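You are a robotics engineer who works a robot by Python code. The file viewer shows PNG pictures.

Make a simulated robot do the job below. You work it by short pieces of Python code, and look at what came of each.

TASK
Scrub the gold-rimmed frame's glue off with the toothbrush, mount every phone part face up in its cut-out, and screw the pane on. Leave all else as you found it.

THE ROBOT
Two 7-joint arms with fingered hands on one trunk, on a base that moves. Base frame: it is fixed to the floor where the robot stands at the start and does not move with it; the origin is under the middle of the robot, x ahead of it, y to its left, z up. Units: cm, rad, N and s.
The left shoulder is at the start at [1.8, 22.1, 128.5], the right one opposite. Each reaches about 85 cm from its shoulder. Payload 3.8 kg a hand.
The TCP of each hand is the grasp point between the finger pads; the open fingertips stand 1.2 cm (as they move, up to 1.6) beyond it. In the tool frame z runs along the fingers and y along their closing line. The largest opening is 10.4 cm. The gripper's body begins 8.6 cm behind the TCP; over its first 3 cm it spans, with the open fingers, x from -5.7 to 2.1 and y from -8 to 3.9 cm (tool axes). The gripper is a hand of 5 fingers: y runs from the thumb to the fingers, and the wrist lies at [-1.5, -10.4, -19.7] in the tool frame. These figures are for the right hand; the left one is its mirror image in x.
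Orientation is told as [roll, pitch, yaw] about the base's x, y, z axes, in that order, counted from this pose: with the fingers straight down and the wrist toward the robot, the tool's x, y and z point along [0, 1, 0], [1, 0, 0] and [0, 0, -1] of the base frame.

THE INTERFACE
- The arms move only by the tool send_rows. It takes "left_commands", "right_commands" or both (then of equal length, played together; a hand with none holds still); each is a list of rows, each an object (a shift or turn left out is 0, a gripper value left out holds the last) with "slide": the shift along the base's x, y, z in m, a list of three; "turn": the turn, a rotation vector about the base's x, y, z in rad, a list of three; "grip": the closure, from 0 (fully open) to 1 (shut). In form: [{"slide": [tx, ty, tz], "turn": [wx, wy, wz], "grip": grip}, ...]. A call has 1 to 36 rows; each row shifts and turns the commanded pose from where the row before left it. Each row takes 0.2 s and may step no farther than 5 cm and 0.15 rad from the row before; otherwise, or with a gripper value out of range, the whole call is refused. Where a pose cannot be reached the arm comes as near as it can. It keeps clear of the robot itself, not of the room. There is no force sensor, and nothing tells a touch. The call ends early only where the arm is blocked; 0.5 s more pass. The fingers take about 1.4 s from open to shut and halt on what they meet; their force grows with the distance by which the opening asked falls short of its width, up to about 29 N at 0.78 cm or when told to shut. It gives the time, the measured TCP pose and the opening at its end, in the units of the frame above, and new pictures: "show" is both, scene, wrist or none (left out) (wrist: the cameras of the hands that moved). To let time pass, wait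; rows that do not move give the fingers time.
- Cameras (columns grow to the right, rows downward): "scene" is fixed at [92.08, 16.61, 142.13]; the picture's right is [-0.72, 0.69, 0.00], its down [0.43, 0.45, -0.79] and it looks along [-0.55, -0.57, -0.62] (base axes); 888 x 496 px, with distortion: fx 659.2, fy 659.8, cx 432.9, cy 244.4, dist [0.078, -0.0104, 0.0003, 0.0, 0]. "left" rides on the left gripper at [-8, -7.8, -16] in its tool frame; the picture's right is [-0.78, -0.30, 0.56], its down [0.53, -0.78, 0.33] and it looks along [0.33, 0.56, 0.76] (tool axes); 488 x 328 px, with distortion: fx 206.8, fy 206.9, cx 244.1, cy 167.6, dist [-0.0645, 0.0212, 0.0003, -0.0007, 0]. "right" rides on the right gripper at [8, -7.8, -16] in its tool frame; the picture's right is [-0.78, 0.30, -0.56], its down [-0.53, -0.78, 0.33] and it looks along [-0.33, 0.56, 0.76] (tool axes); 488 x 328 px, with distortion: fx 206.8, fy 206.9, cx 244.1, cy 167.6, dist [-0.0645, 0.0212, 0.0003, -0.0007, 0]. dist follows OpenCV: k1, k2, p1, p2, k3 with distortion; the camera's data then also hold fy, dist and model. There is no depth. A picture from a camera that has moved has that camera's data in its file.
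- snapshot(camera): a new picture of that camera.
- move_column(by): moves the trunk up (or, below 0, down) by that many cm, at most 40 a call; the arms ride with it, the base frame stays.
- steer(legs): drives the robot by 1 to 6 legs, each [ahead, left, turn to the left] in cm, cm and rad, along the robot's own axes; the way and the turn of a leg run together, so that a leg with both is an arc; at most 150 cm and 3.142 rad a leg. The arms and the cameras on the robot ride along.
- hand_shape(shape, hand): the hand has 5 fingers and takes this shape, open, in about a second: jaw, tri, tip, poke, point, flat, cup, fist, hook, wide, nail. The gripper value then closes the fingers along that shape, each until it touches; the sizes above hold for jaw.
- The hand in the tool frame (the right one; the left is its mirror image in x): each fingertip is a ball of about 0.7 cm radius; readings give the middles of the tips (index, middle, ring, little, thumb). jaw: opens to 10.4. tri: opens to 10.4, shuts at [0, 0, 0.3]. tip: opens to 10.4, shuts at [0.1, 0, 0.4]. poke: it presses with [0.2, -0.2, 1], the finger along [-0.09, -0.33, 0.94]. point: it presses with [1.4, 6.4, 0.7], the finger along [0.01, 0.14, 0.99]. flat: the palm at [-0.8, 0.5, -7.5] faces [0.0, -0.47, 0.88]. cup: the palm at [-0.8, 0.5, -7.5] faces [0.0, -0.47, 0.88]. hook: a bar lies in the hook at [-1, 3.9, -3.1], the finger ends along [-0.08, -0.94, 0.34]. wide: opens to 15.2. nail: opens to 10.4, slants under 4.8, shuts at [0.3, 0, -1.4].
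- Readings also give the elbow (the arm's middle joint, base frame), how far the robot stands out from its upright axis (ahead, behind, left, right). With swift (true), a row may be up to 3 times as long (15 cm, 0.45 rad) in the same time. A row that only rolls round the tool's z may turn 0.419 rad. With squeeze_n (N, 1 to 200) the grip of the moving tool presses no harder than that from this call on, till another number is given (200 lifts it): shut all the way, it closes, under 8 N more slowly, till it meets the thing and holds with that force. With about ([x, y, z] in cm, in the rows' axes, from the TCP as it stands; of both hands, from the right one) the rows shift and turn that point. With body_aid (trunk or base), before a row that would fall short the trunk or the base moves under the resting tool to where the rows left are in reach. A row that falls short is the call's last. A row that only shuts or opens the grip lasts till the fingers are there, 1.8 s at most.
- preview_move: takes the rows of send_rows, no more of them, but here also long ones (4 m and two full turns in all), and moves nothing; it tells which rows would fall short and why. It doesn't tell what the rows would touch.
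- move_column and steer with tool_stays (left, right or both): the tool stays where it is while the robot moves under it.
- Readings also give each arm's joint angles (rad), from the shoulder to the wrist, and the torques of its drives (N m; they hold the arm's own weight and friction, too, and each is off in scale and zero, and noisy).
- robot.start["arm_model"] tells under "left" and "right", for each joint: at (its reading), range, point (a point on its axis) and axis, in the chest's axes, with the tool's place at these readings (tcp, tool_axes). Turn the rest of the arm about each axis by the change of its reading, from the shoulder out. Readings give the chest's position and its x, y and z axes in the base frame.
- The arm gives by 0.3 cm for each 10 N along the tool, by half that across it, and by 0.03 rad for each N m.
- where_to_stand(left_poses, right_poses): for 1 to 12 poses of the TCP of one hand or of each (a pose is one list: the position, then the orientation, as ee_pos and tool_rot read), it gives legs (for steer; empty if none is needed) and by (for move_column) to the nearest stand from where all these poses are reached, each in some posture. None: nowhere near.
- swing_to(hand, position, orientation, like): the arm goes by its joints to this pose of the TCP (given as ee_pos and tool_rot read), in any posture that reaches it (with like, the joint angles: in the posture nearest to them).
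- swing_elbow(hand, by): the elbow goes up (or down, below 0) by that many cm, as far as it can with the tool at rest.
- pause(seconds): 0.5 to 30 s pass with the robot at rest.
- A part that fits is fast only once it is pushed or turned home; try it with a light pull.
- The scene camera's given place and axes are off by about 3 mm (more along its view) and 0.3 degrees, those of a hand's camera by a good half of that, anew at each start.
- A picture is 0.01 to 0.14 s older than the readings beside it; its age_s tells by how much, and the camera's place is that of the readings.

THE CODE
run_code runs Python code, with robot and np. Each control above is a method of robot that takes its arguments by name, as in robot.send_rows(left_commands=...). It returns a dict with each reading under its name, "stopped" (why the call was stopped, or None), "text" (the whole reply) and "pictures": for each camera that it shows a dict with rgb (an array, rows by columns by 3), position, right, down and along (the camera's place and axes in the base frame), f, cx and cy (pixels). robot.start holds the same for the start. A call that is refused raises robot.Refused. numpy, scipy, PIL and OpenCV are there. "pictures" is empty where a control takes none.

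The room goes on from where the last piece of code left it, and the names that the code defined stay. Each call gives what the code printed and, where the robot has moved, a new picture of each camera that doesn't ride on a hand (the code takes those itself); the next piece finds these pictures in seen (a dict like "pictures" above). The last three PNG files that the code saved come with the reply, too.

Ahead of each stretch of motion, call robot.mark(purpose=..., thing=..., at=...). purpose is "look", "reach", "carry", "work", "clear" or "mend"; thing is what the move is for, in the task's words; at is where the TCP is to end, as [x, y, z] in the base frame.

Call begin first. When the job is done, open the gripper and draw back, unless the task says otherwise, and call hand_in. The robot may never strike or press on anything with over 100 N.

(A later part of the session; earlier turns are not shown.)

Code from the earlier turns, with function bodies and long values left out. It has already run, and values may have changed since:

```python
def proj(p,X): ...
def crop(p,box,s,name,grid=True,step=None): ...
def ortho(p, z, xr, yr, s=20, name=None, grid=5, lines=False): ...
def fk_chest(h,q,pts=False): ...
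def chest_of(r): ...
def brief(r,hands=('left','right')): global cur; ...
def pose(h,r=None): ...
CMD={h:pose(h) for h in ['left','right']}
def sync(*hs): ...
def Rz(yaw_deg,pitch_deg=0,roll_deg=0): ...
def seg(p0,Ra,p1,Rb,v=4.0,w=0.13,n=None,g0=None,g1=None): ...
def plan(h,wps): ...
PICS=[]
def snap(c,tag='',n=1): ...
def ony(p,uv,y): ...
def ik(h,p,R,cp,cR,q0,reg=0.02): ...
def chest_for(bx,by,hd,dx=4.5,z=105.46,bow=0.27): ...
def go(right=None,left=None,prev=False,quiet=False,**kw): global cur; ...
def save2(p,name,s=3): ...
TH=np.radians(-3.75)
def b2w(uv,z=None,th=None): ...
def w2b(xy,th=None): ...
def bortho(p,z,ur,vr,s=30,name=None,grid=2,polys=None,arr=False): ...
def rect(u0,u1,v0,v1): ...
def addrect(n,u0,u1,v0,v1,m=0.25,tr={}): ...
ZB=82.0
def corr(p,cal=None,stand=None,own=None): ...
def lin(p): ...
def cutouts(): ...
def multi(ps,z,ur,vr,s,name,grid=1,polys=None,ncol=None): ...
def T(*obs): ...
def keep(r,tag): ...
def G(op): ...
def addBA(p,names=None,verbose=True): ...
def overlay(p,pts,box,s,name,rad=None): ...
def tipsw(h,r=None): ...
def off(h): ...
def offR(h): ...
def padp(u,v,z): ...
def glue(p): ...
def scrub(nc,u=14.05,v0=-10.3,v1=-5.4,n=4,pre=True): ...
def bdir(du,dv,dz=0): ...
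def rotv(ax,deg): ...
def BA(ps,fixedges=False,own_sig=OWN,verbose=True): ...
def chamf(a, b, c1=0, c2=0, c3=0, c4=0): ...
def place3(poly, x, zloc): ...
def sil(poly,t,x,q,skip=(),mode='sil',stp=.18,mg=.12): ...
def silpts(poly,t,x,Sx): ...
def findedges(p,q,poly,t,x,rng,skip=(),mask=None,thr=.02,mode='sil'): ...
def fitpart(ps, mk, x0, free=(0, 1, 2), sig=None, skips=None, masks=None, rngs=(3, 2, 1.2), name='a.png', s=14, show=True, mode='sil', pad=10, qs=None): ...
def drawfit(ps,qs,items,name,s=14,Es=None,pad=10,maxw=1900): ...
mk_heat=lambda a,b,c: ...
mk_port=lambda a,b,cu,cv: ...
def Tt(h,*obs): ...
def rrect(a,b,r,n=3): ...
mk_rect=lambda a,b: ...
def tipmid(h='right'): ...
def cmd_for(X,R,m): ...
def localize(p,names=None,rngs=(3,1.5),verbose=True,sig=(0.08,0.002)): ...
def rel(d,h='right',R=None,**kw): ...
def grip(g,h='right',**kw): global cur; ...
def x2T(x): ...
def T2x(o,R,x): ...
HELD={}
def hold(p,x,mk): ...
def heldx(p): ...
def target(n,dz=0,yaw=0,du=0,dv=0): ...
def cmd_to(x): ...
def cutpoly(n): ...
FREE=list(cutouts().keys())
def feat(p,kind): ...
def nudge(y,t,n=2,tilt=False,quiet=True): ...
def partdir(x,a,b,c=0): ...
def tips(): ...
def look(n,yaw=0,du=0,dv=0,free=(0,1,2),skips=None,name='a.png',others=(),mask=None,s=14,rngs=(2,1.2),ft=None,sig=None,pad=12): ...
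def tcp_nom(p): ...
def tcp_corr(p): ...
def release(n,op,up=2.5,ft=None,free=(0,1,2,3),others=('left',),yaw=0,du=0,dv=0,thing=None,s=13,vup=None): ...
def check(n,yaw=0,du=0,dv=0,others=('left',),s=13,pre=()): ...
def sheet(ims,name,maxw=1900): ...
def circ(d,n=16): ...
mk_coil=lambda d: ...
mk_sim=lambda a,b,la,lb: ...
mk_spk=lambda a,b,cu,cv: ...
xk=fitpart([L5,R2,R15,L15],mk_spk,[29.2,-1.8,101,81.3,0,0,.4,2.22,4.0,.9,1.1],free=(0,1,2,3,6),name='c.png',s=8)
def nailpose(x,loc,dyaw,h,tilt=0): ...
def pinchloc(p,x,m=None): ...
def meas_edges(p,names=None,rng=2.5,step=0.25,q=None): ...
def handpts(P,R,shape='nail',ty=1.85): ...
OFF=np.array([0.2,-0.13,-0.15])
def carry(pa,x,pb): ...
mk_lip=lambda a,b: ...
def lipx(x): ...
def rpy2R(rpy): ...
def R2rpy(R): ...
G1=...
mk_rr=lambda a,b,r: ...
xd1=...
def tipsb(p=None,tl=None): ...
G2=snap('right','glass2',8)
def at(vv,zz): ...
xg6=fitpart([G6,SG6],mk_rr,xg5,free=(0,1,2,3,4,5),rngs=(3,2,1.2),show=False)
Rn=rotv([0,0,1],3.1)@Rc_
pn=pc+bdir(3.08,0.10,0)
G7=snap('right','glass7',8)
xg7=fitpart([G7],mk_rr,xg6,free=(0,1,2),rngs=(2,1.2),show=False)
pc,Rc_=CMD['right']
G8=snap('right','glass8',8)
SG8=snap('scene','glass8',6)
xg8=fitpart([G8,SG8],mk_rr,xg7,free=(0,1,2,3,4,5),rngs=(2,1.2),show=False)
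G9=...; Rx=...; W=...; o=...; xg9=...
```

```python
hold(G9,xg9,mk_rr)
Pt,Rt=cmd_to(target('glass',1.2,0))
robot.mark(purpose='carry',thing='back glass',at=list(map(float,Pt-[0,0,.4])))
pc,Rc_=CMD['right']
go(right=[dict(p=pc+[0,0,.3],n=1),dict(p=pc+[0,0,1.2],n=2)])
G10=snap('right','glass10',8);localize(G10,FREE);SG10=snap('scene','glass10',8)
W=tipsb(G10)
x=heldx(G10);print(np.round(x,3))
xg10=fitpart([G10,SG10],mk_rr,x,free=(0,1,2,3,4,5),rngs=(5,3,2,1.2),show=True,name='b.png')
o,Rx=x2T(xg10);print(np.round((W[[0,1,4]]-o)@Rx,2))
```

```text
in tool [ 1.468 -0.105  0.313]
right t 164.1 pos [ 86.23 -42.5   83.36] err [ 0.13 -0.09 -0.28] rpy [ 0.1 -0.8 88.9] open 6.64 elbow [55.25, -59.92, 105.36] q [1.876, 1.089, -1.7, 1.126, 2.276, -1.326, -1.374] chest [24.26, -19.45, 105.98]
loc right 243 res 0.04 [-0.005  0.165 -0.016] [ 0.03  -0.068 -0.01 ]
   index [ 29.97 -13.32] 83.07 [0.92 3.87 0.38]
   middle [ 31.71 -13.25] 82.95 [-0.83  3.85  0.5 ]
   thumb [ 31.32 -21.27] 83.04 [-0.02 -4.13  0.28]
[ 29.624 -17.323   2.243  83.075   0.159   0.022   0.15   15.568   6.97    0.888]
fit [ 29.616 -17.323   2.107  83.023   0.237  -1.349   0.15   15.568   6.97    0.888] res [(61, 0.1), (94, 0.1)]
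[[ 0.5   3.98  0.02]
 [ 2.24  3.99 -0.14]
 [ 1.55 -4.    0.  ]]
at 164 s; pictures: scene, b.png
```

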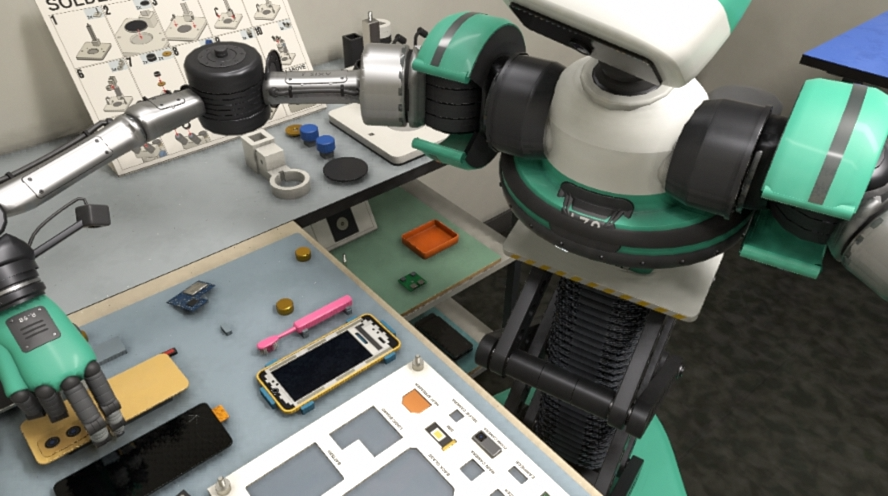

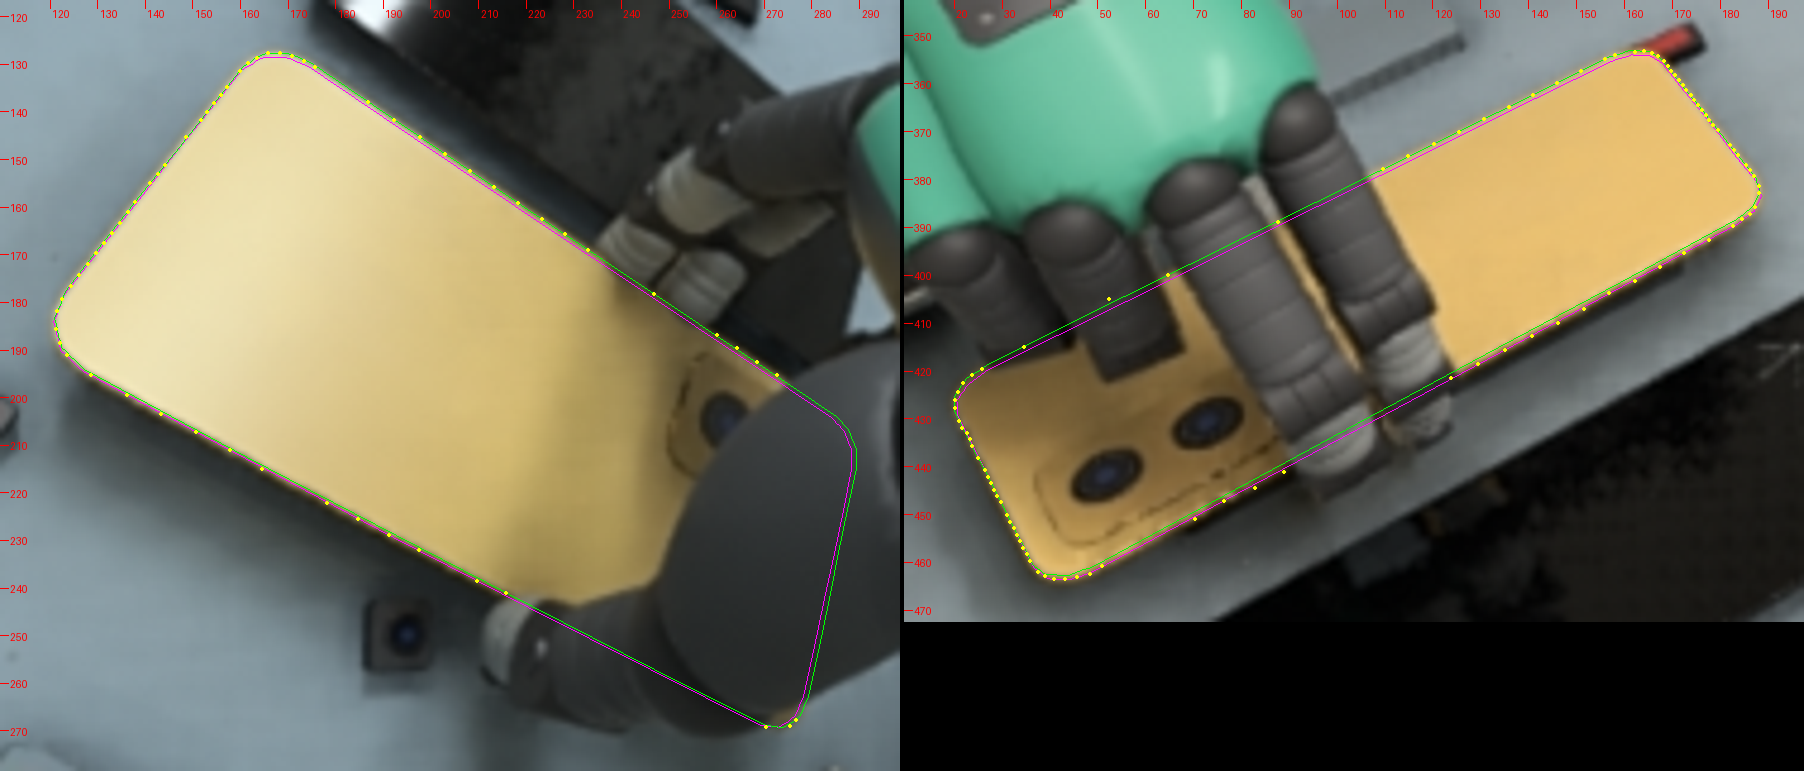

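```python
hold(G10,xg10,mk_rr)
def tilt_target(n,th,zend,yaw=0,du=0,dv=0):
    # th<0: near (-u) end down; zend: height of the low end's underside over the board's top
    t=target(n,0,yaw,du,dv);L=t[7]/2;s=np.sin(np.radians(abs(th)));c=np.cos(np.radians(th))
    t[5]=th;t[3]=ZB+zend+L*s;t[0]+=np.sign(th)*L*(1-c);return t
tg=tilt_target('glass',-6.5,0.5)
Pt,Rt=cmd_to(tg)
tm=tilt_target('glass',-2.5,3.0);Pm,Rm=cmd_to(tm)
pc,Rc_=CMD['right']
wps=[dict(p=pc+[0,0,1.5],n=1),dict(p=pc+bdir(-1,1.5,3.1),n=1),dict(p=Pm+bdir(2,-4,.4),R=Rm,v=3.5),dict(p=Pm+bdir(.4,-.8,-.2),n=2),dict(p=Pt,R=Rt,n=4)]
print(pc,Pm,Pt)
go(right=wps)
def lookbig(n,tg,others=('left','scene'),free=(0,1,2,3,4,5),rngs=(3,2,1.2),name='a.png',ft=None,skips=None,show=True):
    p=snap('right','look '+n,8);nm=[k for k in FREE if k!=n];localize(p,nm);ps=[p]
    for c in others:
        q=snap(c,'look '+n,8)
        if c=='left': localize(q,nm)
        ps.append(q)
    x=heldx(p);print('carried',np.round(x[:6],3));mk=HELD['mk']
    y=fitpart([feat(q,ft) for q in ps] if ft else ps,mk,x,free=free,rngs=rngs,show=False,skips=skips,sig={0:.2,1:.2,2:2,3:.2})
    C=place3(mk_rect(y[7],y[8]),y,0)[0];Ct=place3(mk_rect(y[7],y[8]),tg,0)[0]
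    print('corner error (u,v)',np.round(w2b(C)-w2b(Ct),2).tolist(),'height',np.round(C[:,2]-ZB,2))
    if show: drawfit(ps,[corr(q) for q in ps],[(mk(*y[7:]),y[6],y)],name,14,pad=12)
    return ps,y
ps,y=lookbig('glass',tg,ft='rb');W=tipsb(ps[0])
```

```text
in tool [ 1.475 -0.105  0.364]
[ 86.096 -42.414  83.642] [ 73.449 -12.528  86.299] [ 73.376 -12.523  84.442]
right t 167.9 pos [ 73.59 -12.78  84.3 ] err [ 0.21 -0.26 -0.14] rpy [-5.4 -0.3 87.1] open 6.64 elbow [59.58, -53.1, 108.9] q [2.077, 0.81, -1.869, 1.841, 1.827, -0.759, -0.365] chest [24.45, -19.49, 105.55]
loc right 385 res 0.09 [-0.068 -0.05  -0.046] [0.14  0.044 0.034]
loc left 516 res 0.09 [-0.012  0.048 -0.08 ] [ 0.08   0.009 -0.041]
carried [14.76  11.605  0.223 83.759 -0.088 -6.701]
fit [14.777 11.579  0.194 83.738  0.149 -7.531  0.15  15.568  6.97   0.888] res [(49, 0.16), (64, 0.09), (28, 0.15)]
corner error (u,v) [[-0.05, -0.05], [-0.08, 0.0], [-0.11, 0.0], [-0.07, -0.05]] height [0.3  2.34 2.35 0.31]
   index [15.24 15.59] 83.83 [0.92 3.87 0.38]
   middle [16.94 15.58] 83.96 [-0.79  3.83  0.41]
   thumb [16.32  7.61] 83.95 [-0.02 -4.13  0.28]
at 168 s; pictures: scene, a.png
```

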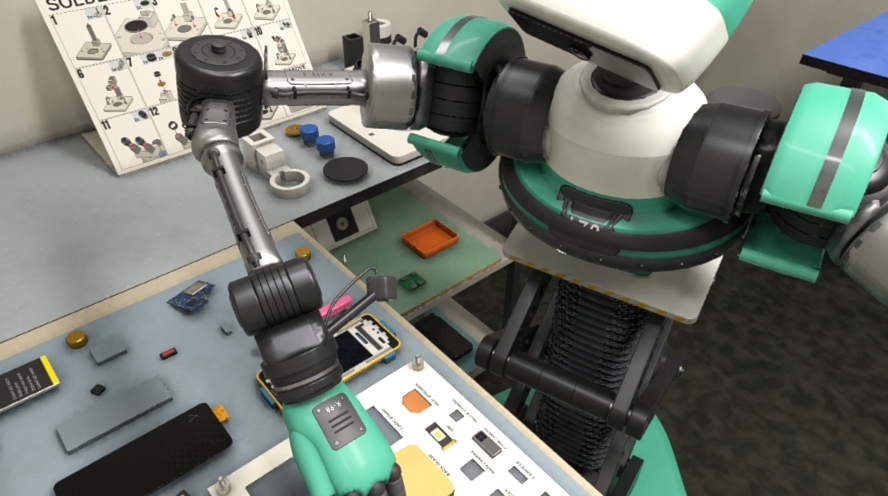

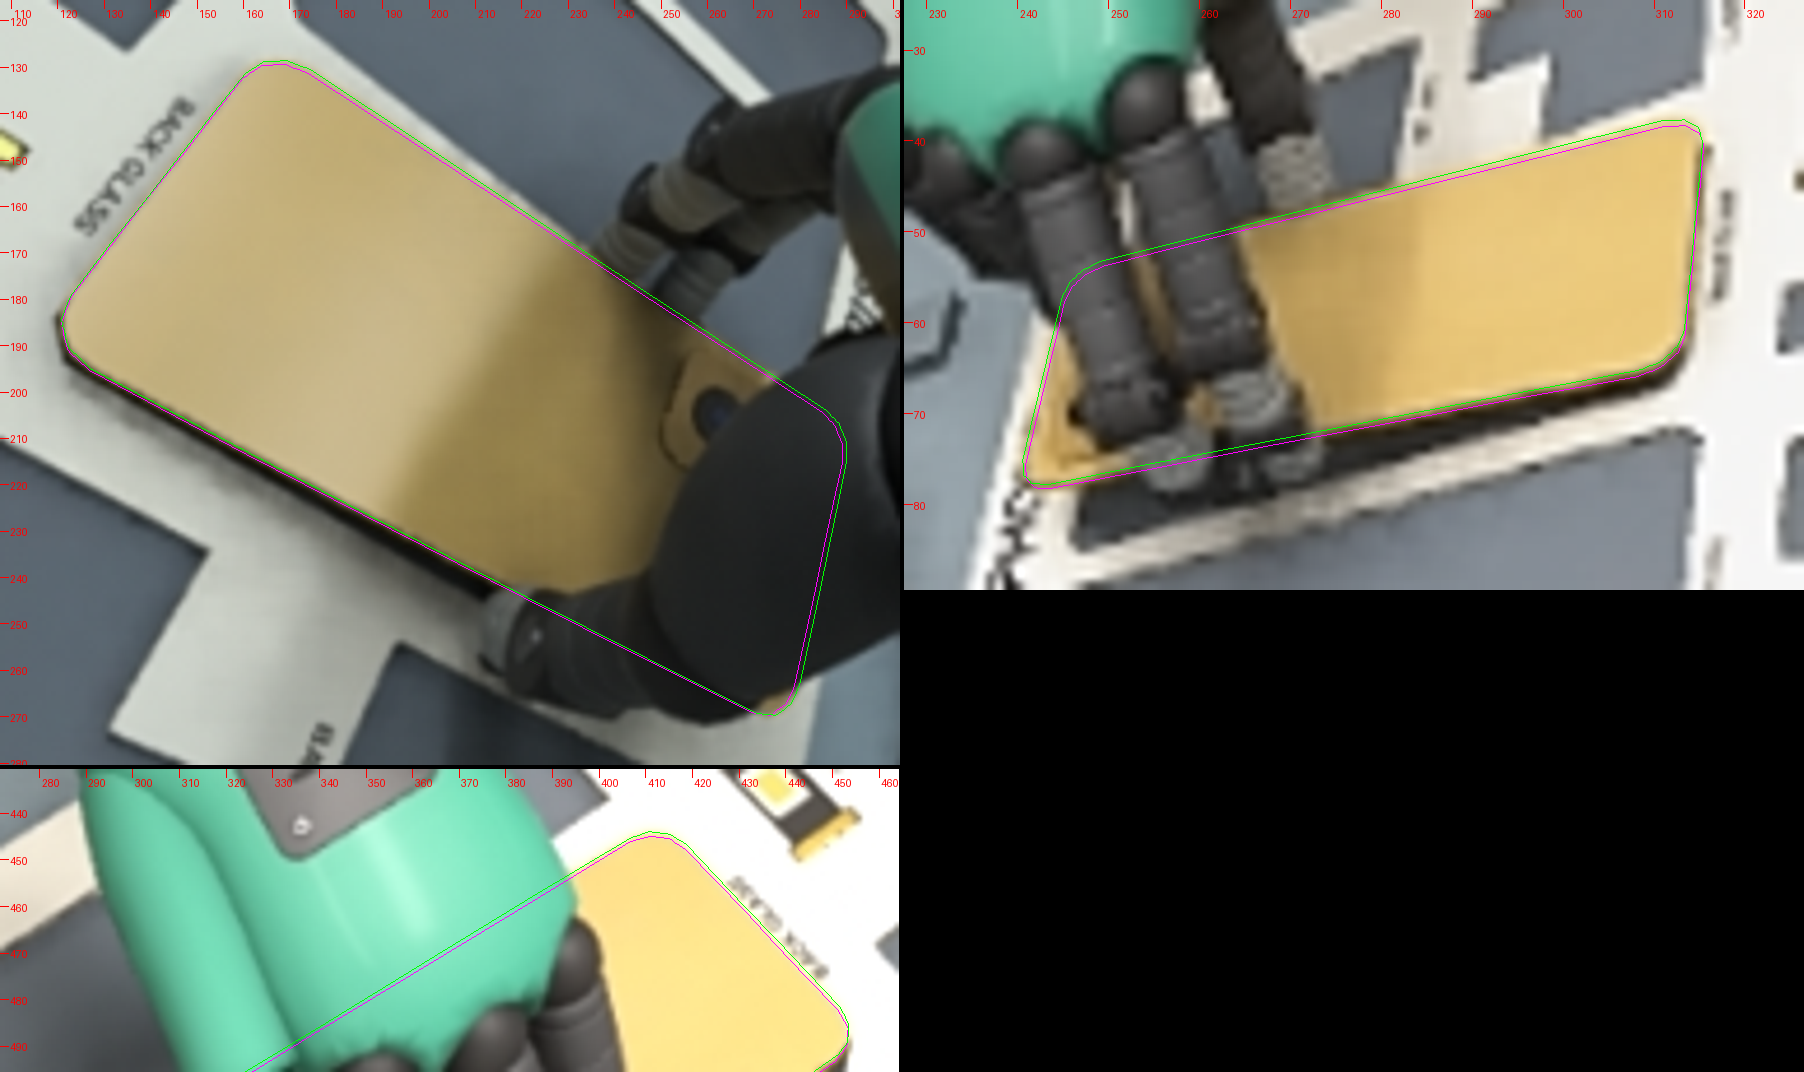

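```python
hold(ps[0],y,mk_rr)
tg=tilt_target('glass',-6.7,0.15,du=0.02)
tg2=tilt_target('glass',-6.6,-0.2,du=0.02)
def nudges(y,ts,ns):
    o0,Ra=x2T(y);p,R=CMD['right'];pa=p+OFF;w=[]
    for t,n in zip(ts,ns):
        o1,Rb=x2T(np.array(t,float));dR=Rb@Ra.T;w.append(dict(p=o1+dR@(pa-o0)-OFF,R=dR@R,n=n))
    go(right=w,quiet=True)
nudges(y,[tg,tg2],[2,2])
ps,y=lookbig('glass',tg2,ft='rb');W=tipsb(ps[0])
```

```text
in tool [ 1.461 -0.132  0.386]
loc right 395 res 0.10 [-0.15   0.061  0.108] [ 0.073 -0.013 -0.001]
loc left 516 res 0.09 [ 0.005  0.065 -0.09 ] [ 0.071  0.036 -0.04 ]
carried [14.927 11.643 -0.337 83.111  0.118 -6.753]
fit [14.904 11.623 -0.267 83.168  0.011 -6.077  0.15  15.568  6.97   0.888] res [(57, 0.09), (74, 0.08), (19, 0.2)]
corner error (u,v) [[0.01, 0.06], [0.02, -0.02], [0.05, -0.02], [0.04, 0.06]] height [-0.07  1.58  1.58 -0.07]
   index [15.43 15.65] 83.2 [0.92 3.87 0.38]
   middle [17.13 15.63] 83.3 [-0.79  3.83  0.41]
   thumb [16.43  7.66] 83.3 [-0.02 -4.13  0.28]
at 169 s; pictures: scene, a.png
```

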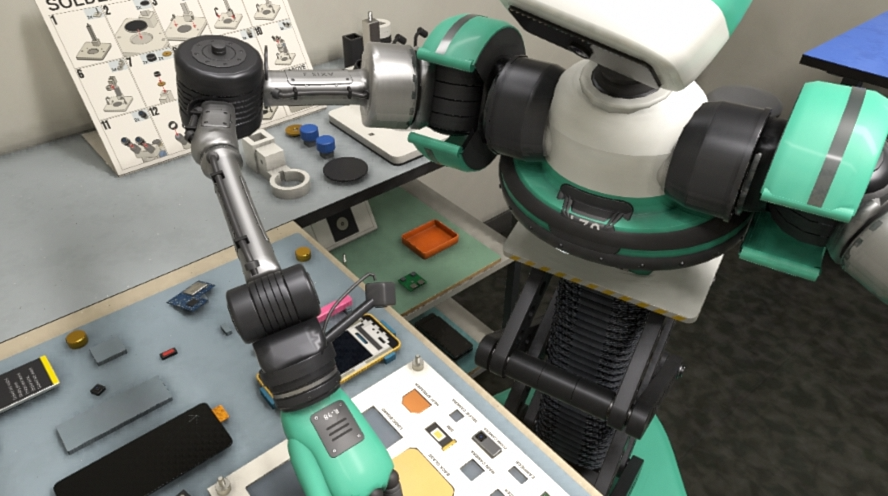

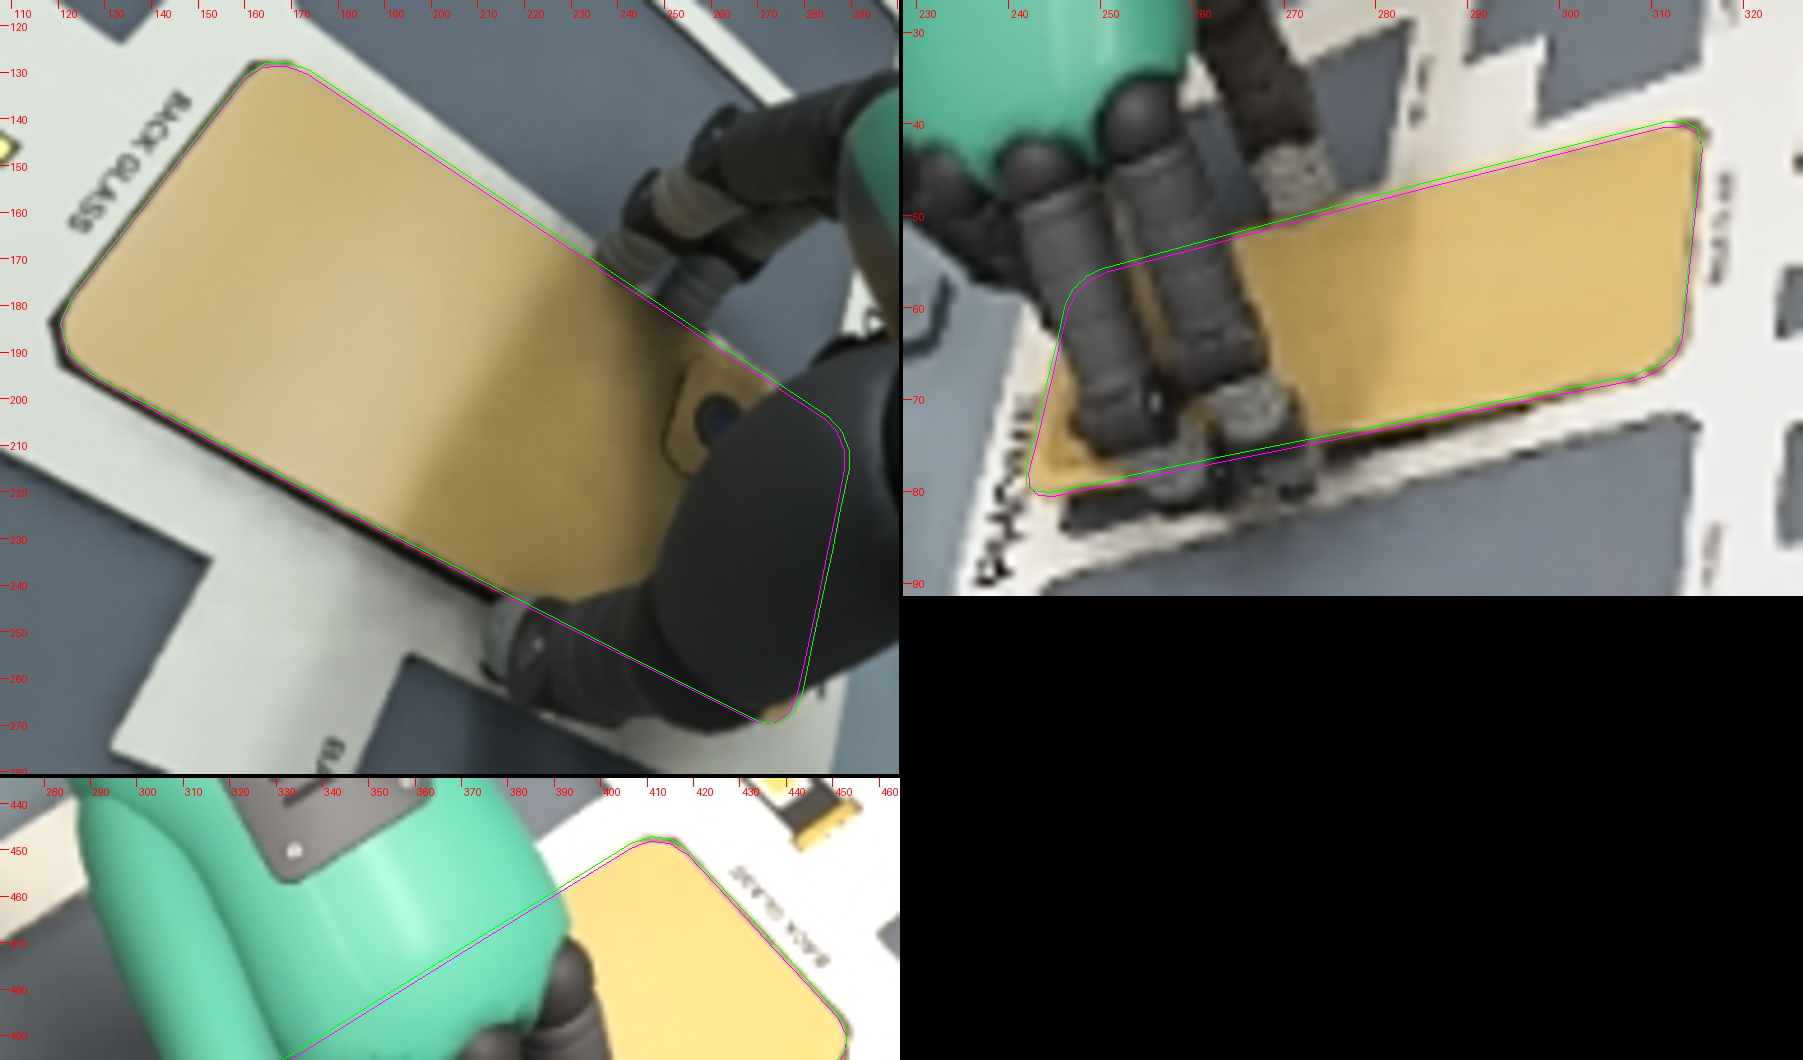

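```python
hold(ps[0],y,mk_rr)
t1=tilt_target('glass',-6.1,-0.04,du=0.0,dv=-0.005,yaw=0.05)
tg2=tilt_target('glass',-6.9,-0.22,du=0.0,dv=-0.005,yaw=0.05)
nudges(y,[t1,tg2],[1,2])
ps,y=lookbig('glass',tilt_target('glass',-6.9,-0.22),ft='rb');W=tipsb(ps[0])
```

```text
in tool [ 1.48  -0.151  0.328]
loc right 384 res 0.09 [-0.054  0.167  0.072] [ 0.122 -0.056  0.012]
loc left 517 res 0.09 [-0.012  0.051 -0.067] [ 0.089  0.012 -0.036]
carried [14.872 11.573  0.168 83.098 -0.077 -6.973]
fit [14.881 11.59   0.023 83.073  0.343 -6.397  0.15  15.568  6.97   0.888] res [(54, 0.11), (82, 0.06), (22, 0.2)]
corner error (u,v) [[0.03, -0.02], [0.04, -0.01], [0.04, -0.01], [0.02, -0.02]] height [-0.23  1.51  1.55 -0.19]
   index [15.36 15.6 ] 83.13 [0.92 3.87 0.38]
   middle [17.07 15.59] 83.26 [-0.79  3.83  0.41]
   thumb [16.43  7.62] 83.26 [-0.02 -4.13  0.28]
at 170 s; pictures: scene, a.png
```

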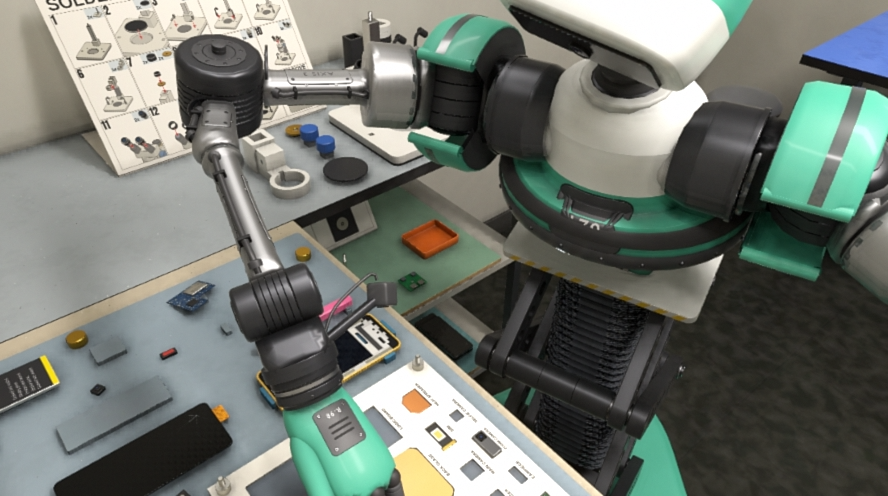

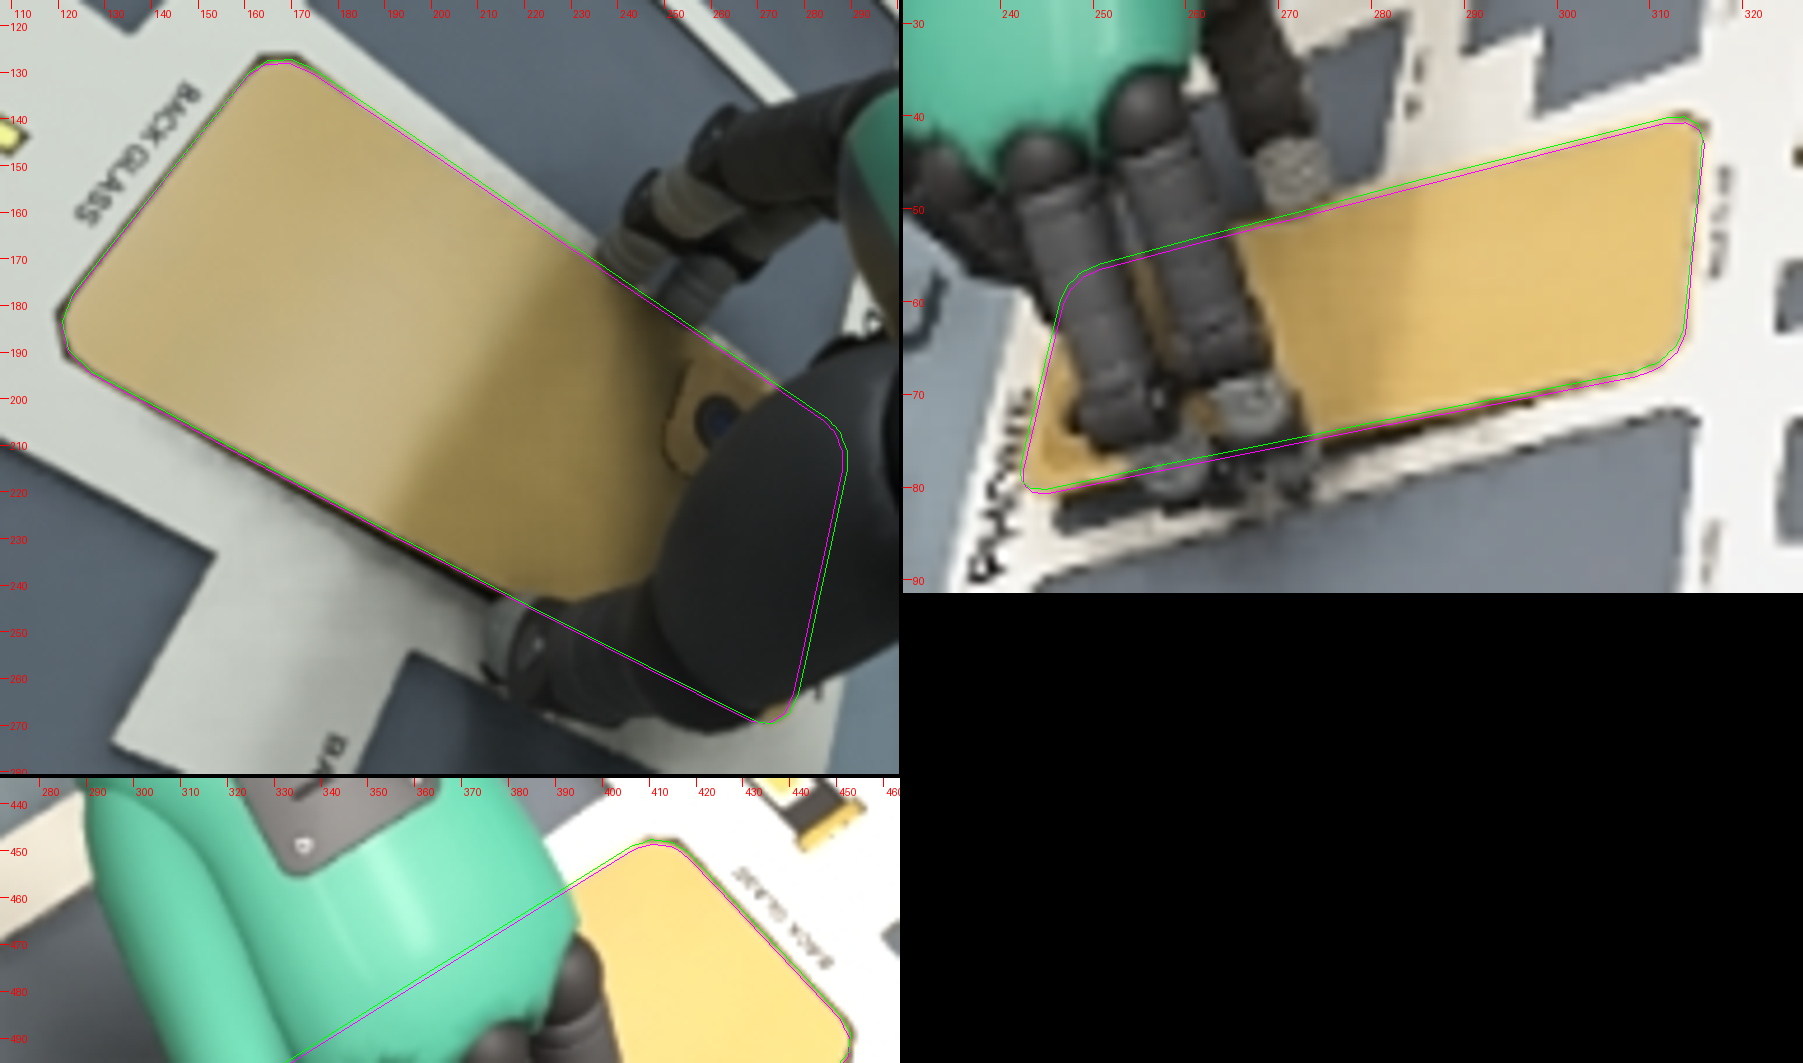

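```python
robot.mark(purpose='clear',thing='back glass',at=list(map(float,pose('right')[0]+[0,0,3])))
grip(G(7.8))
pc,Rc_=CMD['right']
go(right=[dict(p=pc+[0,0,.8],n=1),dict(p=pc+[0,0,2.5],n=2)],quiet=True)
def checkbig(n,x0=None,others=('left','scene'),ft=None,free=(0,1,2,3,4,5),yaw=0,skips=None,rngs=(3,2,1.2)):
    nm=[k for k in FREE if k!=n];ps=[snap('right','done '+n,8)]+[snap(c,'done '+n,8) for c in others]
    for q in ps:
        if q['cam']!='scene': localize(q,nm,verbose=False)
    t=target(n,-0.2,yaw) if x0 is None else x0;mk=HELD['mk']
    y=fitpart([feat(q,ft) for q in ps] if ft else ps,mk,t,free=free,rngs=rngs,show=False,skips=skips)
    C=place3(mk_rect(y[7],y[8]),y,0)[0];Ct=place3(mk_rect(y[7],y[8]),t,0)[0]
    print('corner error (u,v)',np.round(w2b(C)-w2b(Ct),2).tolist(),'height',np.round(C[:,2]-ZB,2))
    ims=[]
    for q in ps:
        al=proj(corr(q),Ct);H,W=q['rgb'].shape[:2];pad=12
        box=(int(max(0,al[:,0].min()-pad)),int(max(0,al[:,1].min()-pad)),int(min(W,al[:,0].max()+pad)),int(min(H,al[:,1].max()+pad)))
        if box[2]-box[0]<3 or box[3]-box[1]<3: continue
        ims.append(crop(q,box,min(13,880/max(box[2]-box[0],box[3]-box[1])),'/tmp/_t.bmp'))
    sheet(ims,'b.png');return ps,y
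pp,y=checkbig('glass',ft='rb')
```

```text
grip 171.6 open 7.94 [0.9, 4.6, 0.53] [-0.67, 4.6, 0.4] [0.02, -4.77, 0.34] pos [73.67, -12.65, 83.51] None
fit [14.938 11.572  0.071 82.258  0.705  0.473  0.15  15.568  6.97   0.888] res [(37, 0.11), (74, 0.08), (18, 0.23)]
corner error (u,v) [[0.04, -0.04], [0.04, -0.02], [0.03, -0.02], [0.03, -0.04]] height [-0.13 -0.26 -0.18 -0.05]
at 173 s; pictures: scene, b.png
```

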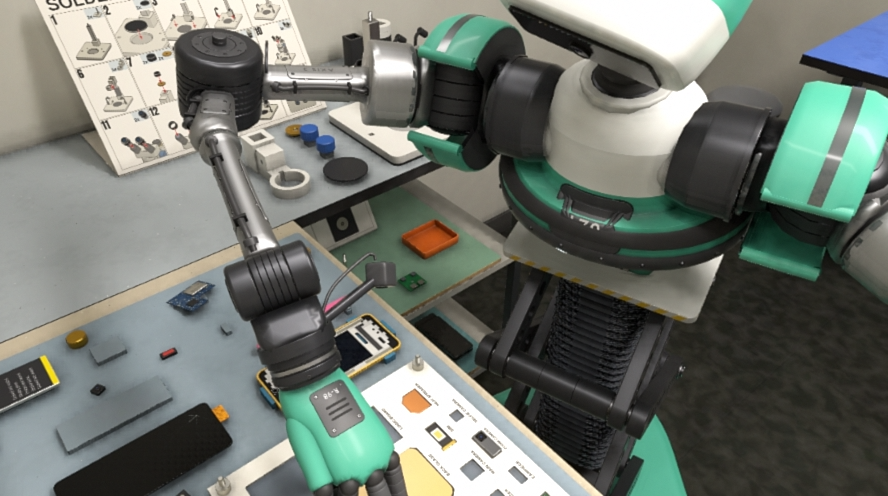

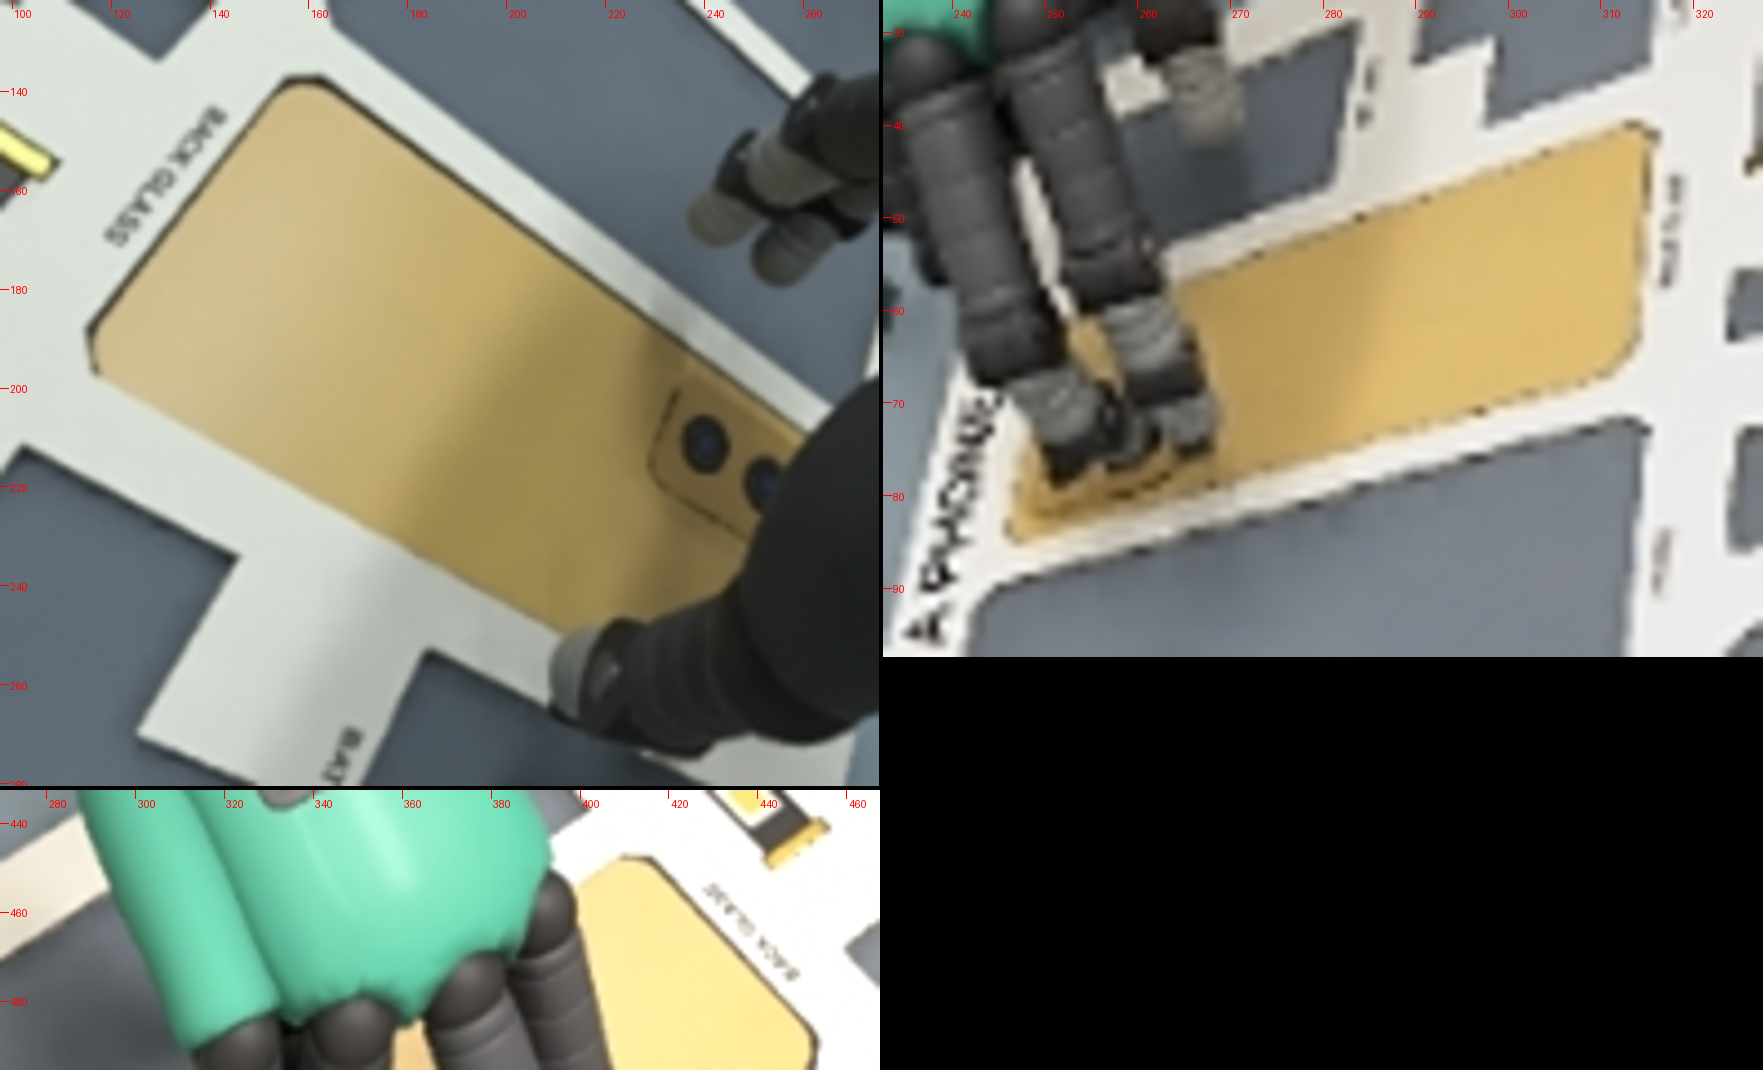

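```python
FREE.remove('glass')
Rg=rotv(bdir(1,0),1.0)@Rz(np.degrees(TH)+90)
P=b2w([30.3,-3.80-4.58],83.75)-np.array([0.17,-0.12,-0.22])
robot.mark(purpose='reach',thing='display',at=list(map(float,P-[0,0,1.7])))
pc,Rc_=CMD['right']
go(right=[dict(p=pc+bdir(2,-3,.7),n=1),dict(p=P+bdir(-1.5,1.5,2.9),R=Rg,v=4),dict(p=P+bdir(-.2,.2,1.2),n=1),dict(p=P,n=2)])
D1=snap('right','disp1',8);localize(D1,FREE);SD1=snap('scene','disp1',6);LD1=snap('left','disp1',8);localize(LD1,FREE)
W=tipsb(D1)
xd2=fitpart([D1,SD1],mk_rr,xd1,free=(0,1,2,3),rngs=(2,1.2),show=False)
o,Rx=x2T(xd2);print(np.round((W[[0,1,4]]-o)@Rx,2))
xk1=fitpart([G1,G2,PICS[7],D1],mk_spk,xk,free=(0,1,2,3,6),rngs=(2,1.2),name='a.png')
print(np.round(w2b(place3(mk_spk(*xk1[7:]),xk1,0)[0]),2))
multi([LD1],ZB,(5,25),(6,17),40,'b.png')
```

```text
right t 175.0 pos [ 86.16 -33.75  83.72] err [ 0.2  -0.18 -0.25] rpy [-0.2 -0.9 85.9] open 7.95 elbow [56.84, -58.06, 105.7] q [1.901, 1.007, -1.728, 1.269, 2.231, -1.155, -1.145] chest [24.2, -19.52, 106.09]
loc right 276 res 0.04 [-0.049  0.151 -0.028] [ 0.036 -0.097  0.003]
loc left 580 res 0.09 [ 0.004  0.043 -0.068] [ 0.1    0.036 -0.048]
   index [29.43 -3.73] 83.29 [0.9  4.6  0.53]
   middle [31.   -3.73] 83.43 [-0.67  4.6   0.4 ]
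   thumb [ 30.29 -13.1 ] 83.33 [ 0.02 -4.77  0.34]
fit [29.191 -8.237  0.046 81.836  0.     0.     0.2   15.734  7.178  0.613] res [(61, 0.11), (66, 0.08)]
[[ 0.24  4.51  1.46]
 [ 1.81  4.5   1.59]
 [ 1.1  -4.87  1.49]]
fit [ 29.235  -1.739 101.237  81.227   0.      0.      0.396   2.22    4.      0.9     1.1  ] res [(58, 0.07), (58, 0.07), (56, 0.06), (50, 0.1)]
[[31.41 -2.44]
 [31.16 -1.14]
 [29.9  -0.47]
 [27.06 -1.04]
 [27.49 -3.22]]
at 175 s; pictures: scene, a.png, b.png
```

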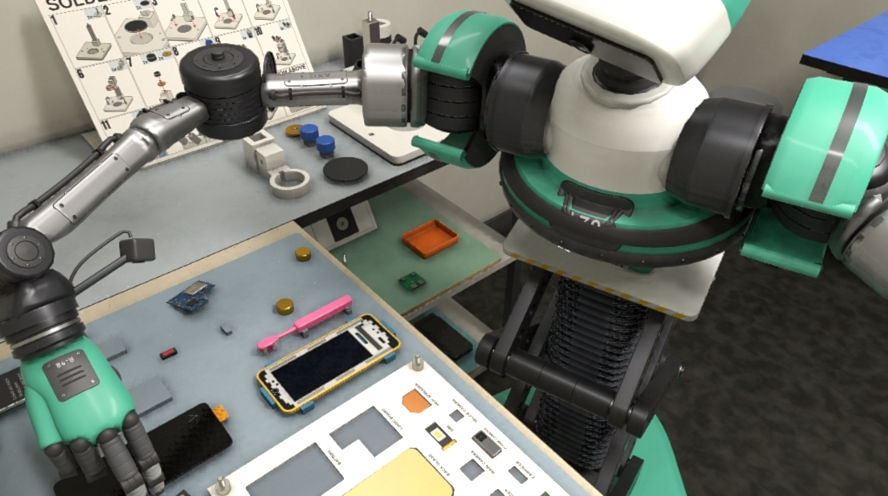

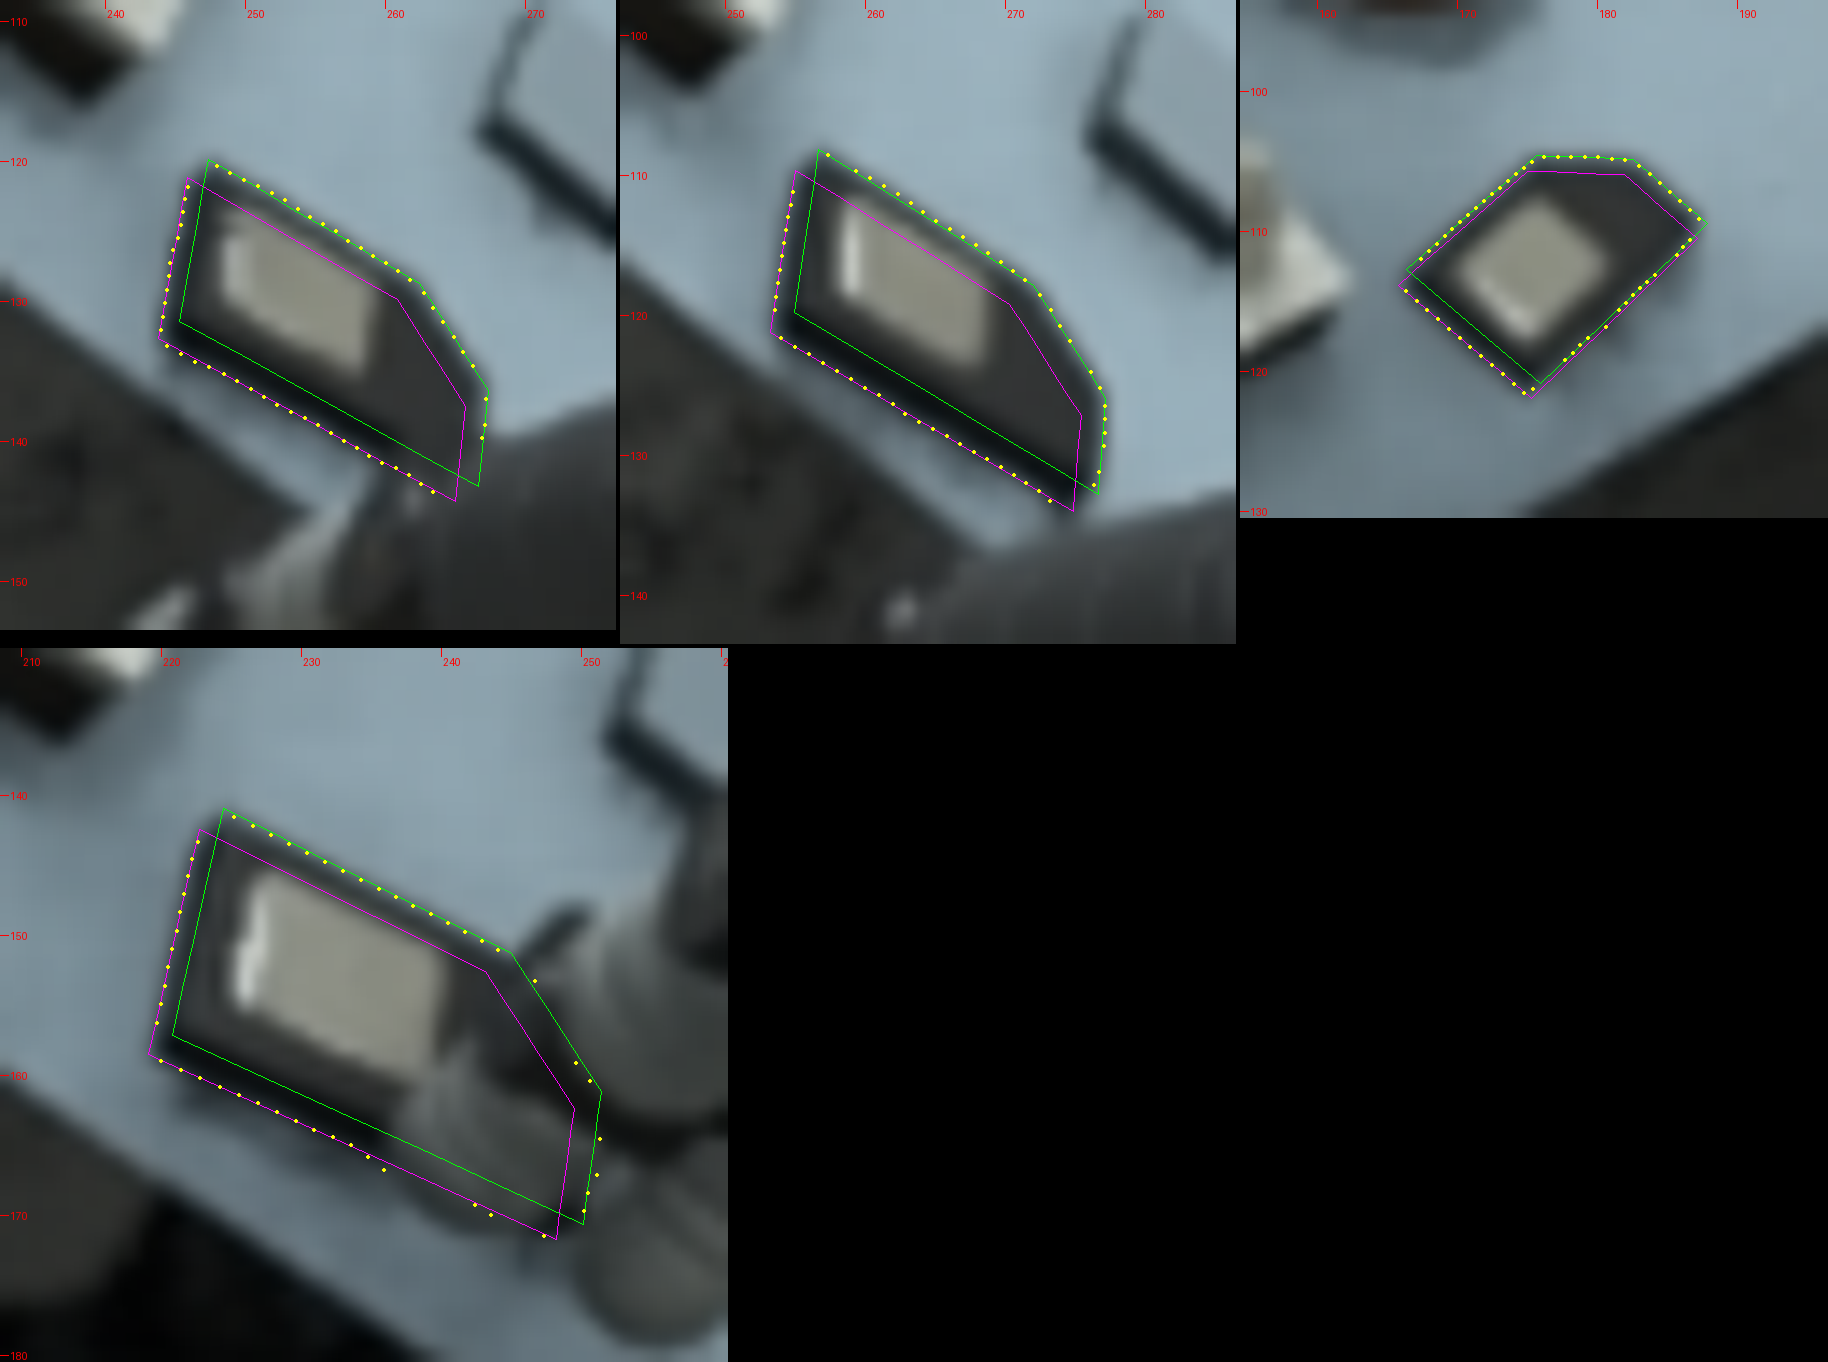

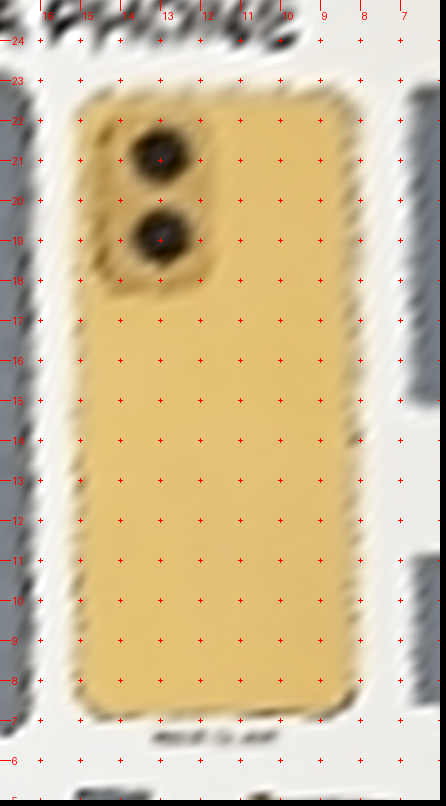

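```python
pc,Rc_=CMD['right']
go(right=[dict(p=pc+bdir(0,-.05,-.7),n=1),dict(p=pc+bdir(0,-.05,-1.48),n=3)])
D2=snap('right','disp2',8);localize(D2,FREE);W=tipsb(D2)
if W[[0,1,4],2].mean()<81.97:
    grip(1,squeeze_n=8)
    D3=snap('right','disp3',8);localize(D3,FREE);W=tipsb(D3);SD3=snap('scene','disp3',6)
    x=xd2.copy();x[1]-=.2
    xd3=fitpart([D3,SD3],mk_rr,x,free=(0,1,2,3,4,5),rngs=(3,2,1.2),name='b.png')
    o,Rx=x2T(xd3);print(np.round((W[[0,1,4]]-o)@Rx,2))
```

```text
right t 176.0 pos [ 86.08 -33.79  82.23] err [ 0.12 -0.17 -0.26] rpy [-0.2 -0.9 85.9] open 7.95 elbow [56.76, -58.12, 104.9] q [1.895, 1.019, -1.724, 1.285, 2.225, -1.143, -1.147] chest [24.73, -19.45, 105.3]
loc right 248 res 0.04 [-0.004  0.054  0.007] [ 0.022 -0.086 -0.004]
   index [29.4  -3.76] 81.91 [0.9  4.6  0.53]
   middle [30.96 -3.76] 82.04 [-0.67  4.6   0.4 ]
   thumb [ 30.26 -13.13] 81.94 [ 0.02 -4.77  0.34]
grip 177.2 open 6.92 [0.85, 4.13, 0.4] [-0.91, 4.17, 0.46] [0.01, -4.2, 0.3] pos [86.06, -33.81, 82.24] None
loc right 248 res 0.04 [-0.023  0.038 -0.05 ] [ 0.026 -0.081 -0.003]
   index [29.42 -4.27] 81.99 [0.85 4.13 0.4 ]
   middle [31.18 -4.23] 81.93 [-0.91  4.17  0.46]
   thumb [ 30.24 -12.6 ] 81.95 [ 0.01 -4.2   0.3 ]
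fit [29.173 -8.4   -1.046 81.86  -0.096  0.04   0.2   15.734  7.178  0.613] res [(64, 0.15), (66, 0.1)]
[[ 0.17  4.14  0.13]
 [ 1.93  4.21  0.08]
 [ 1.15 -4.18  0.08]]
at 177 s; pictures: scene, b.png
```

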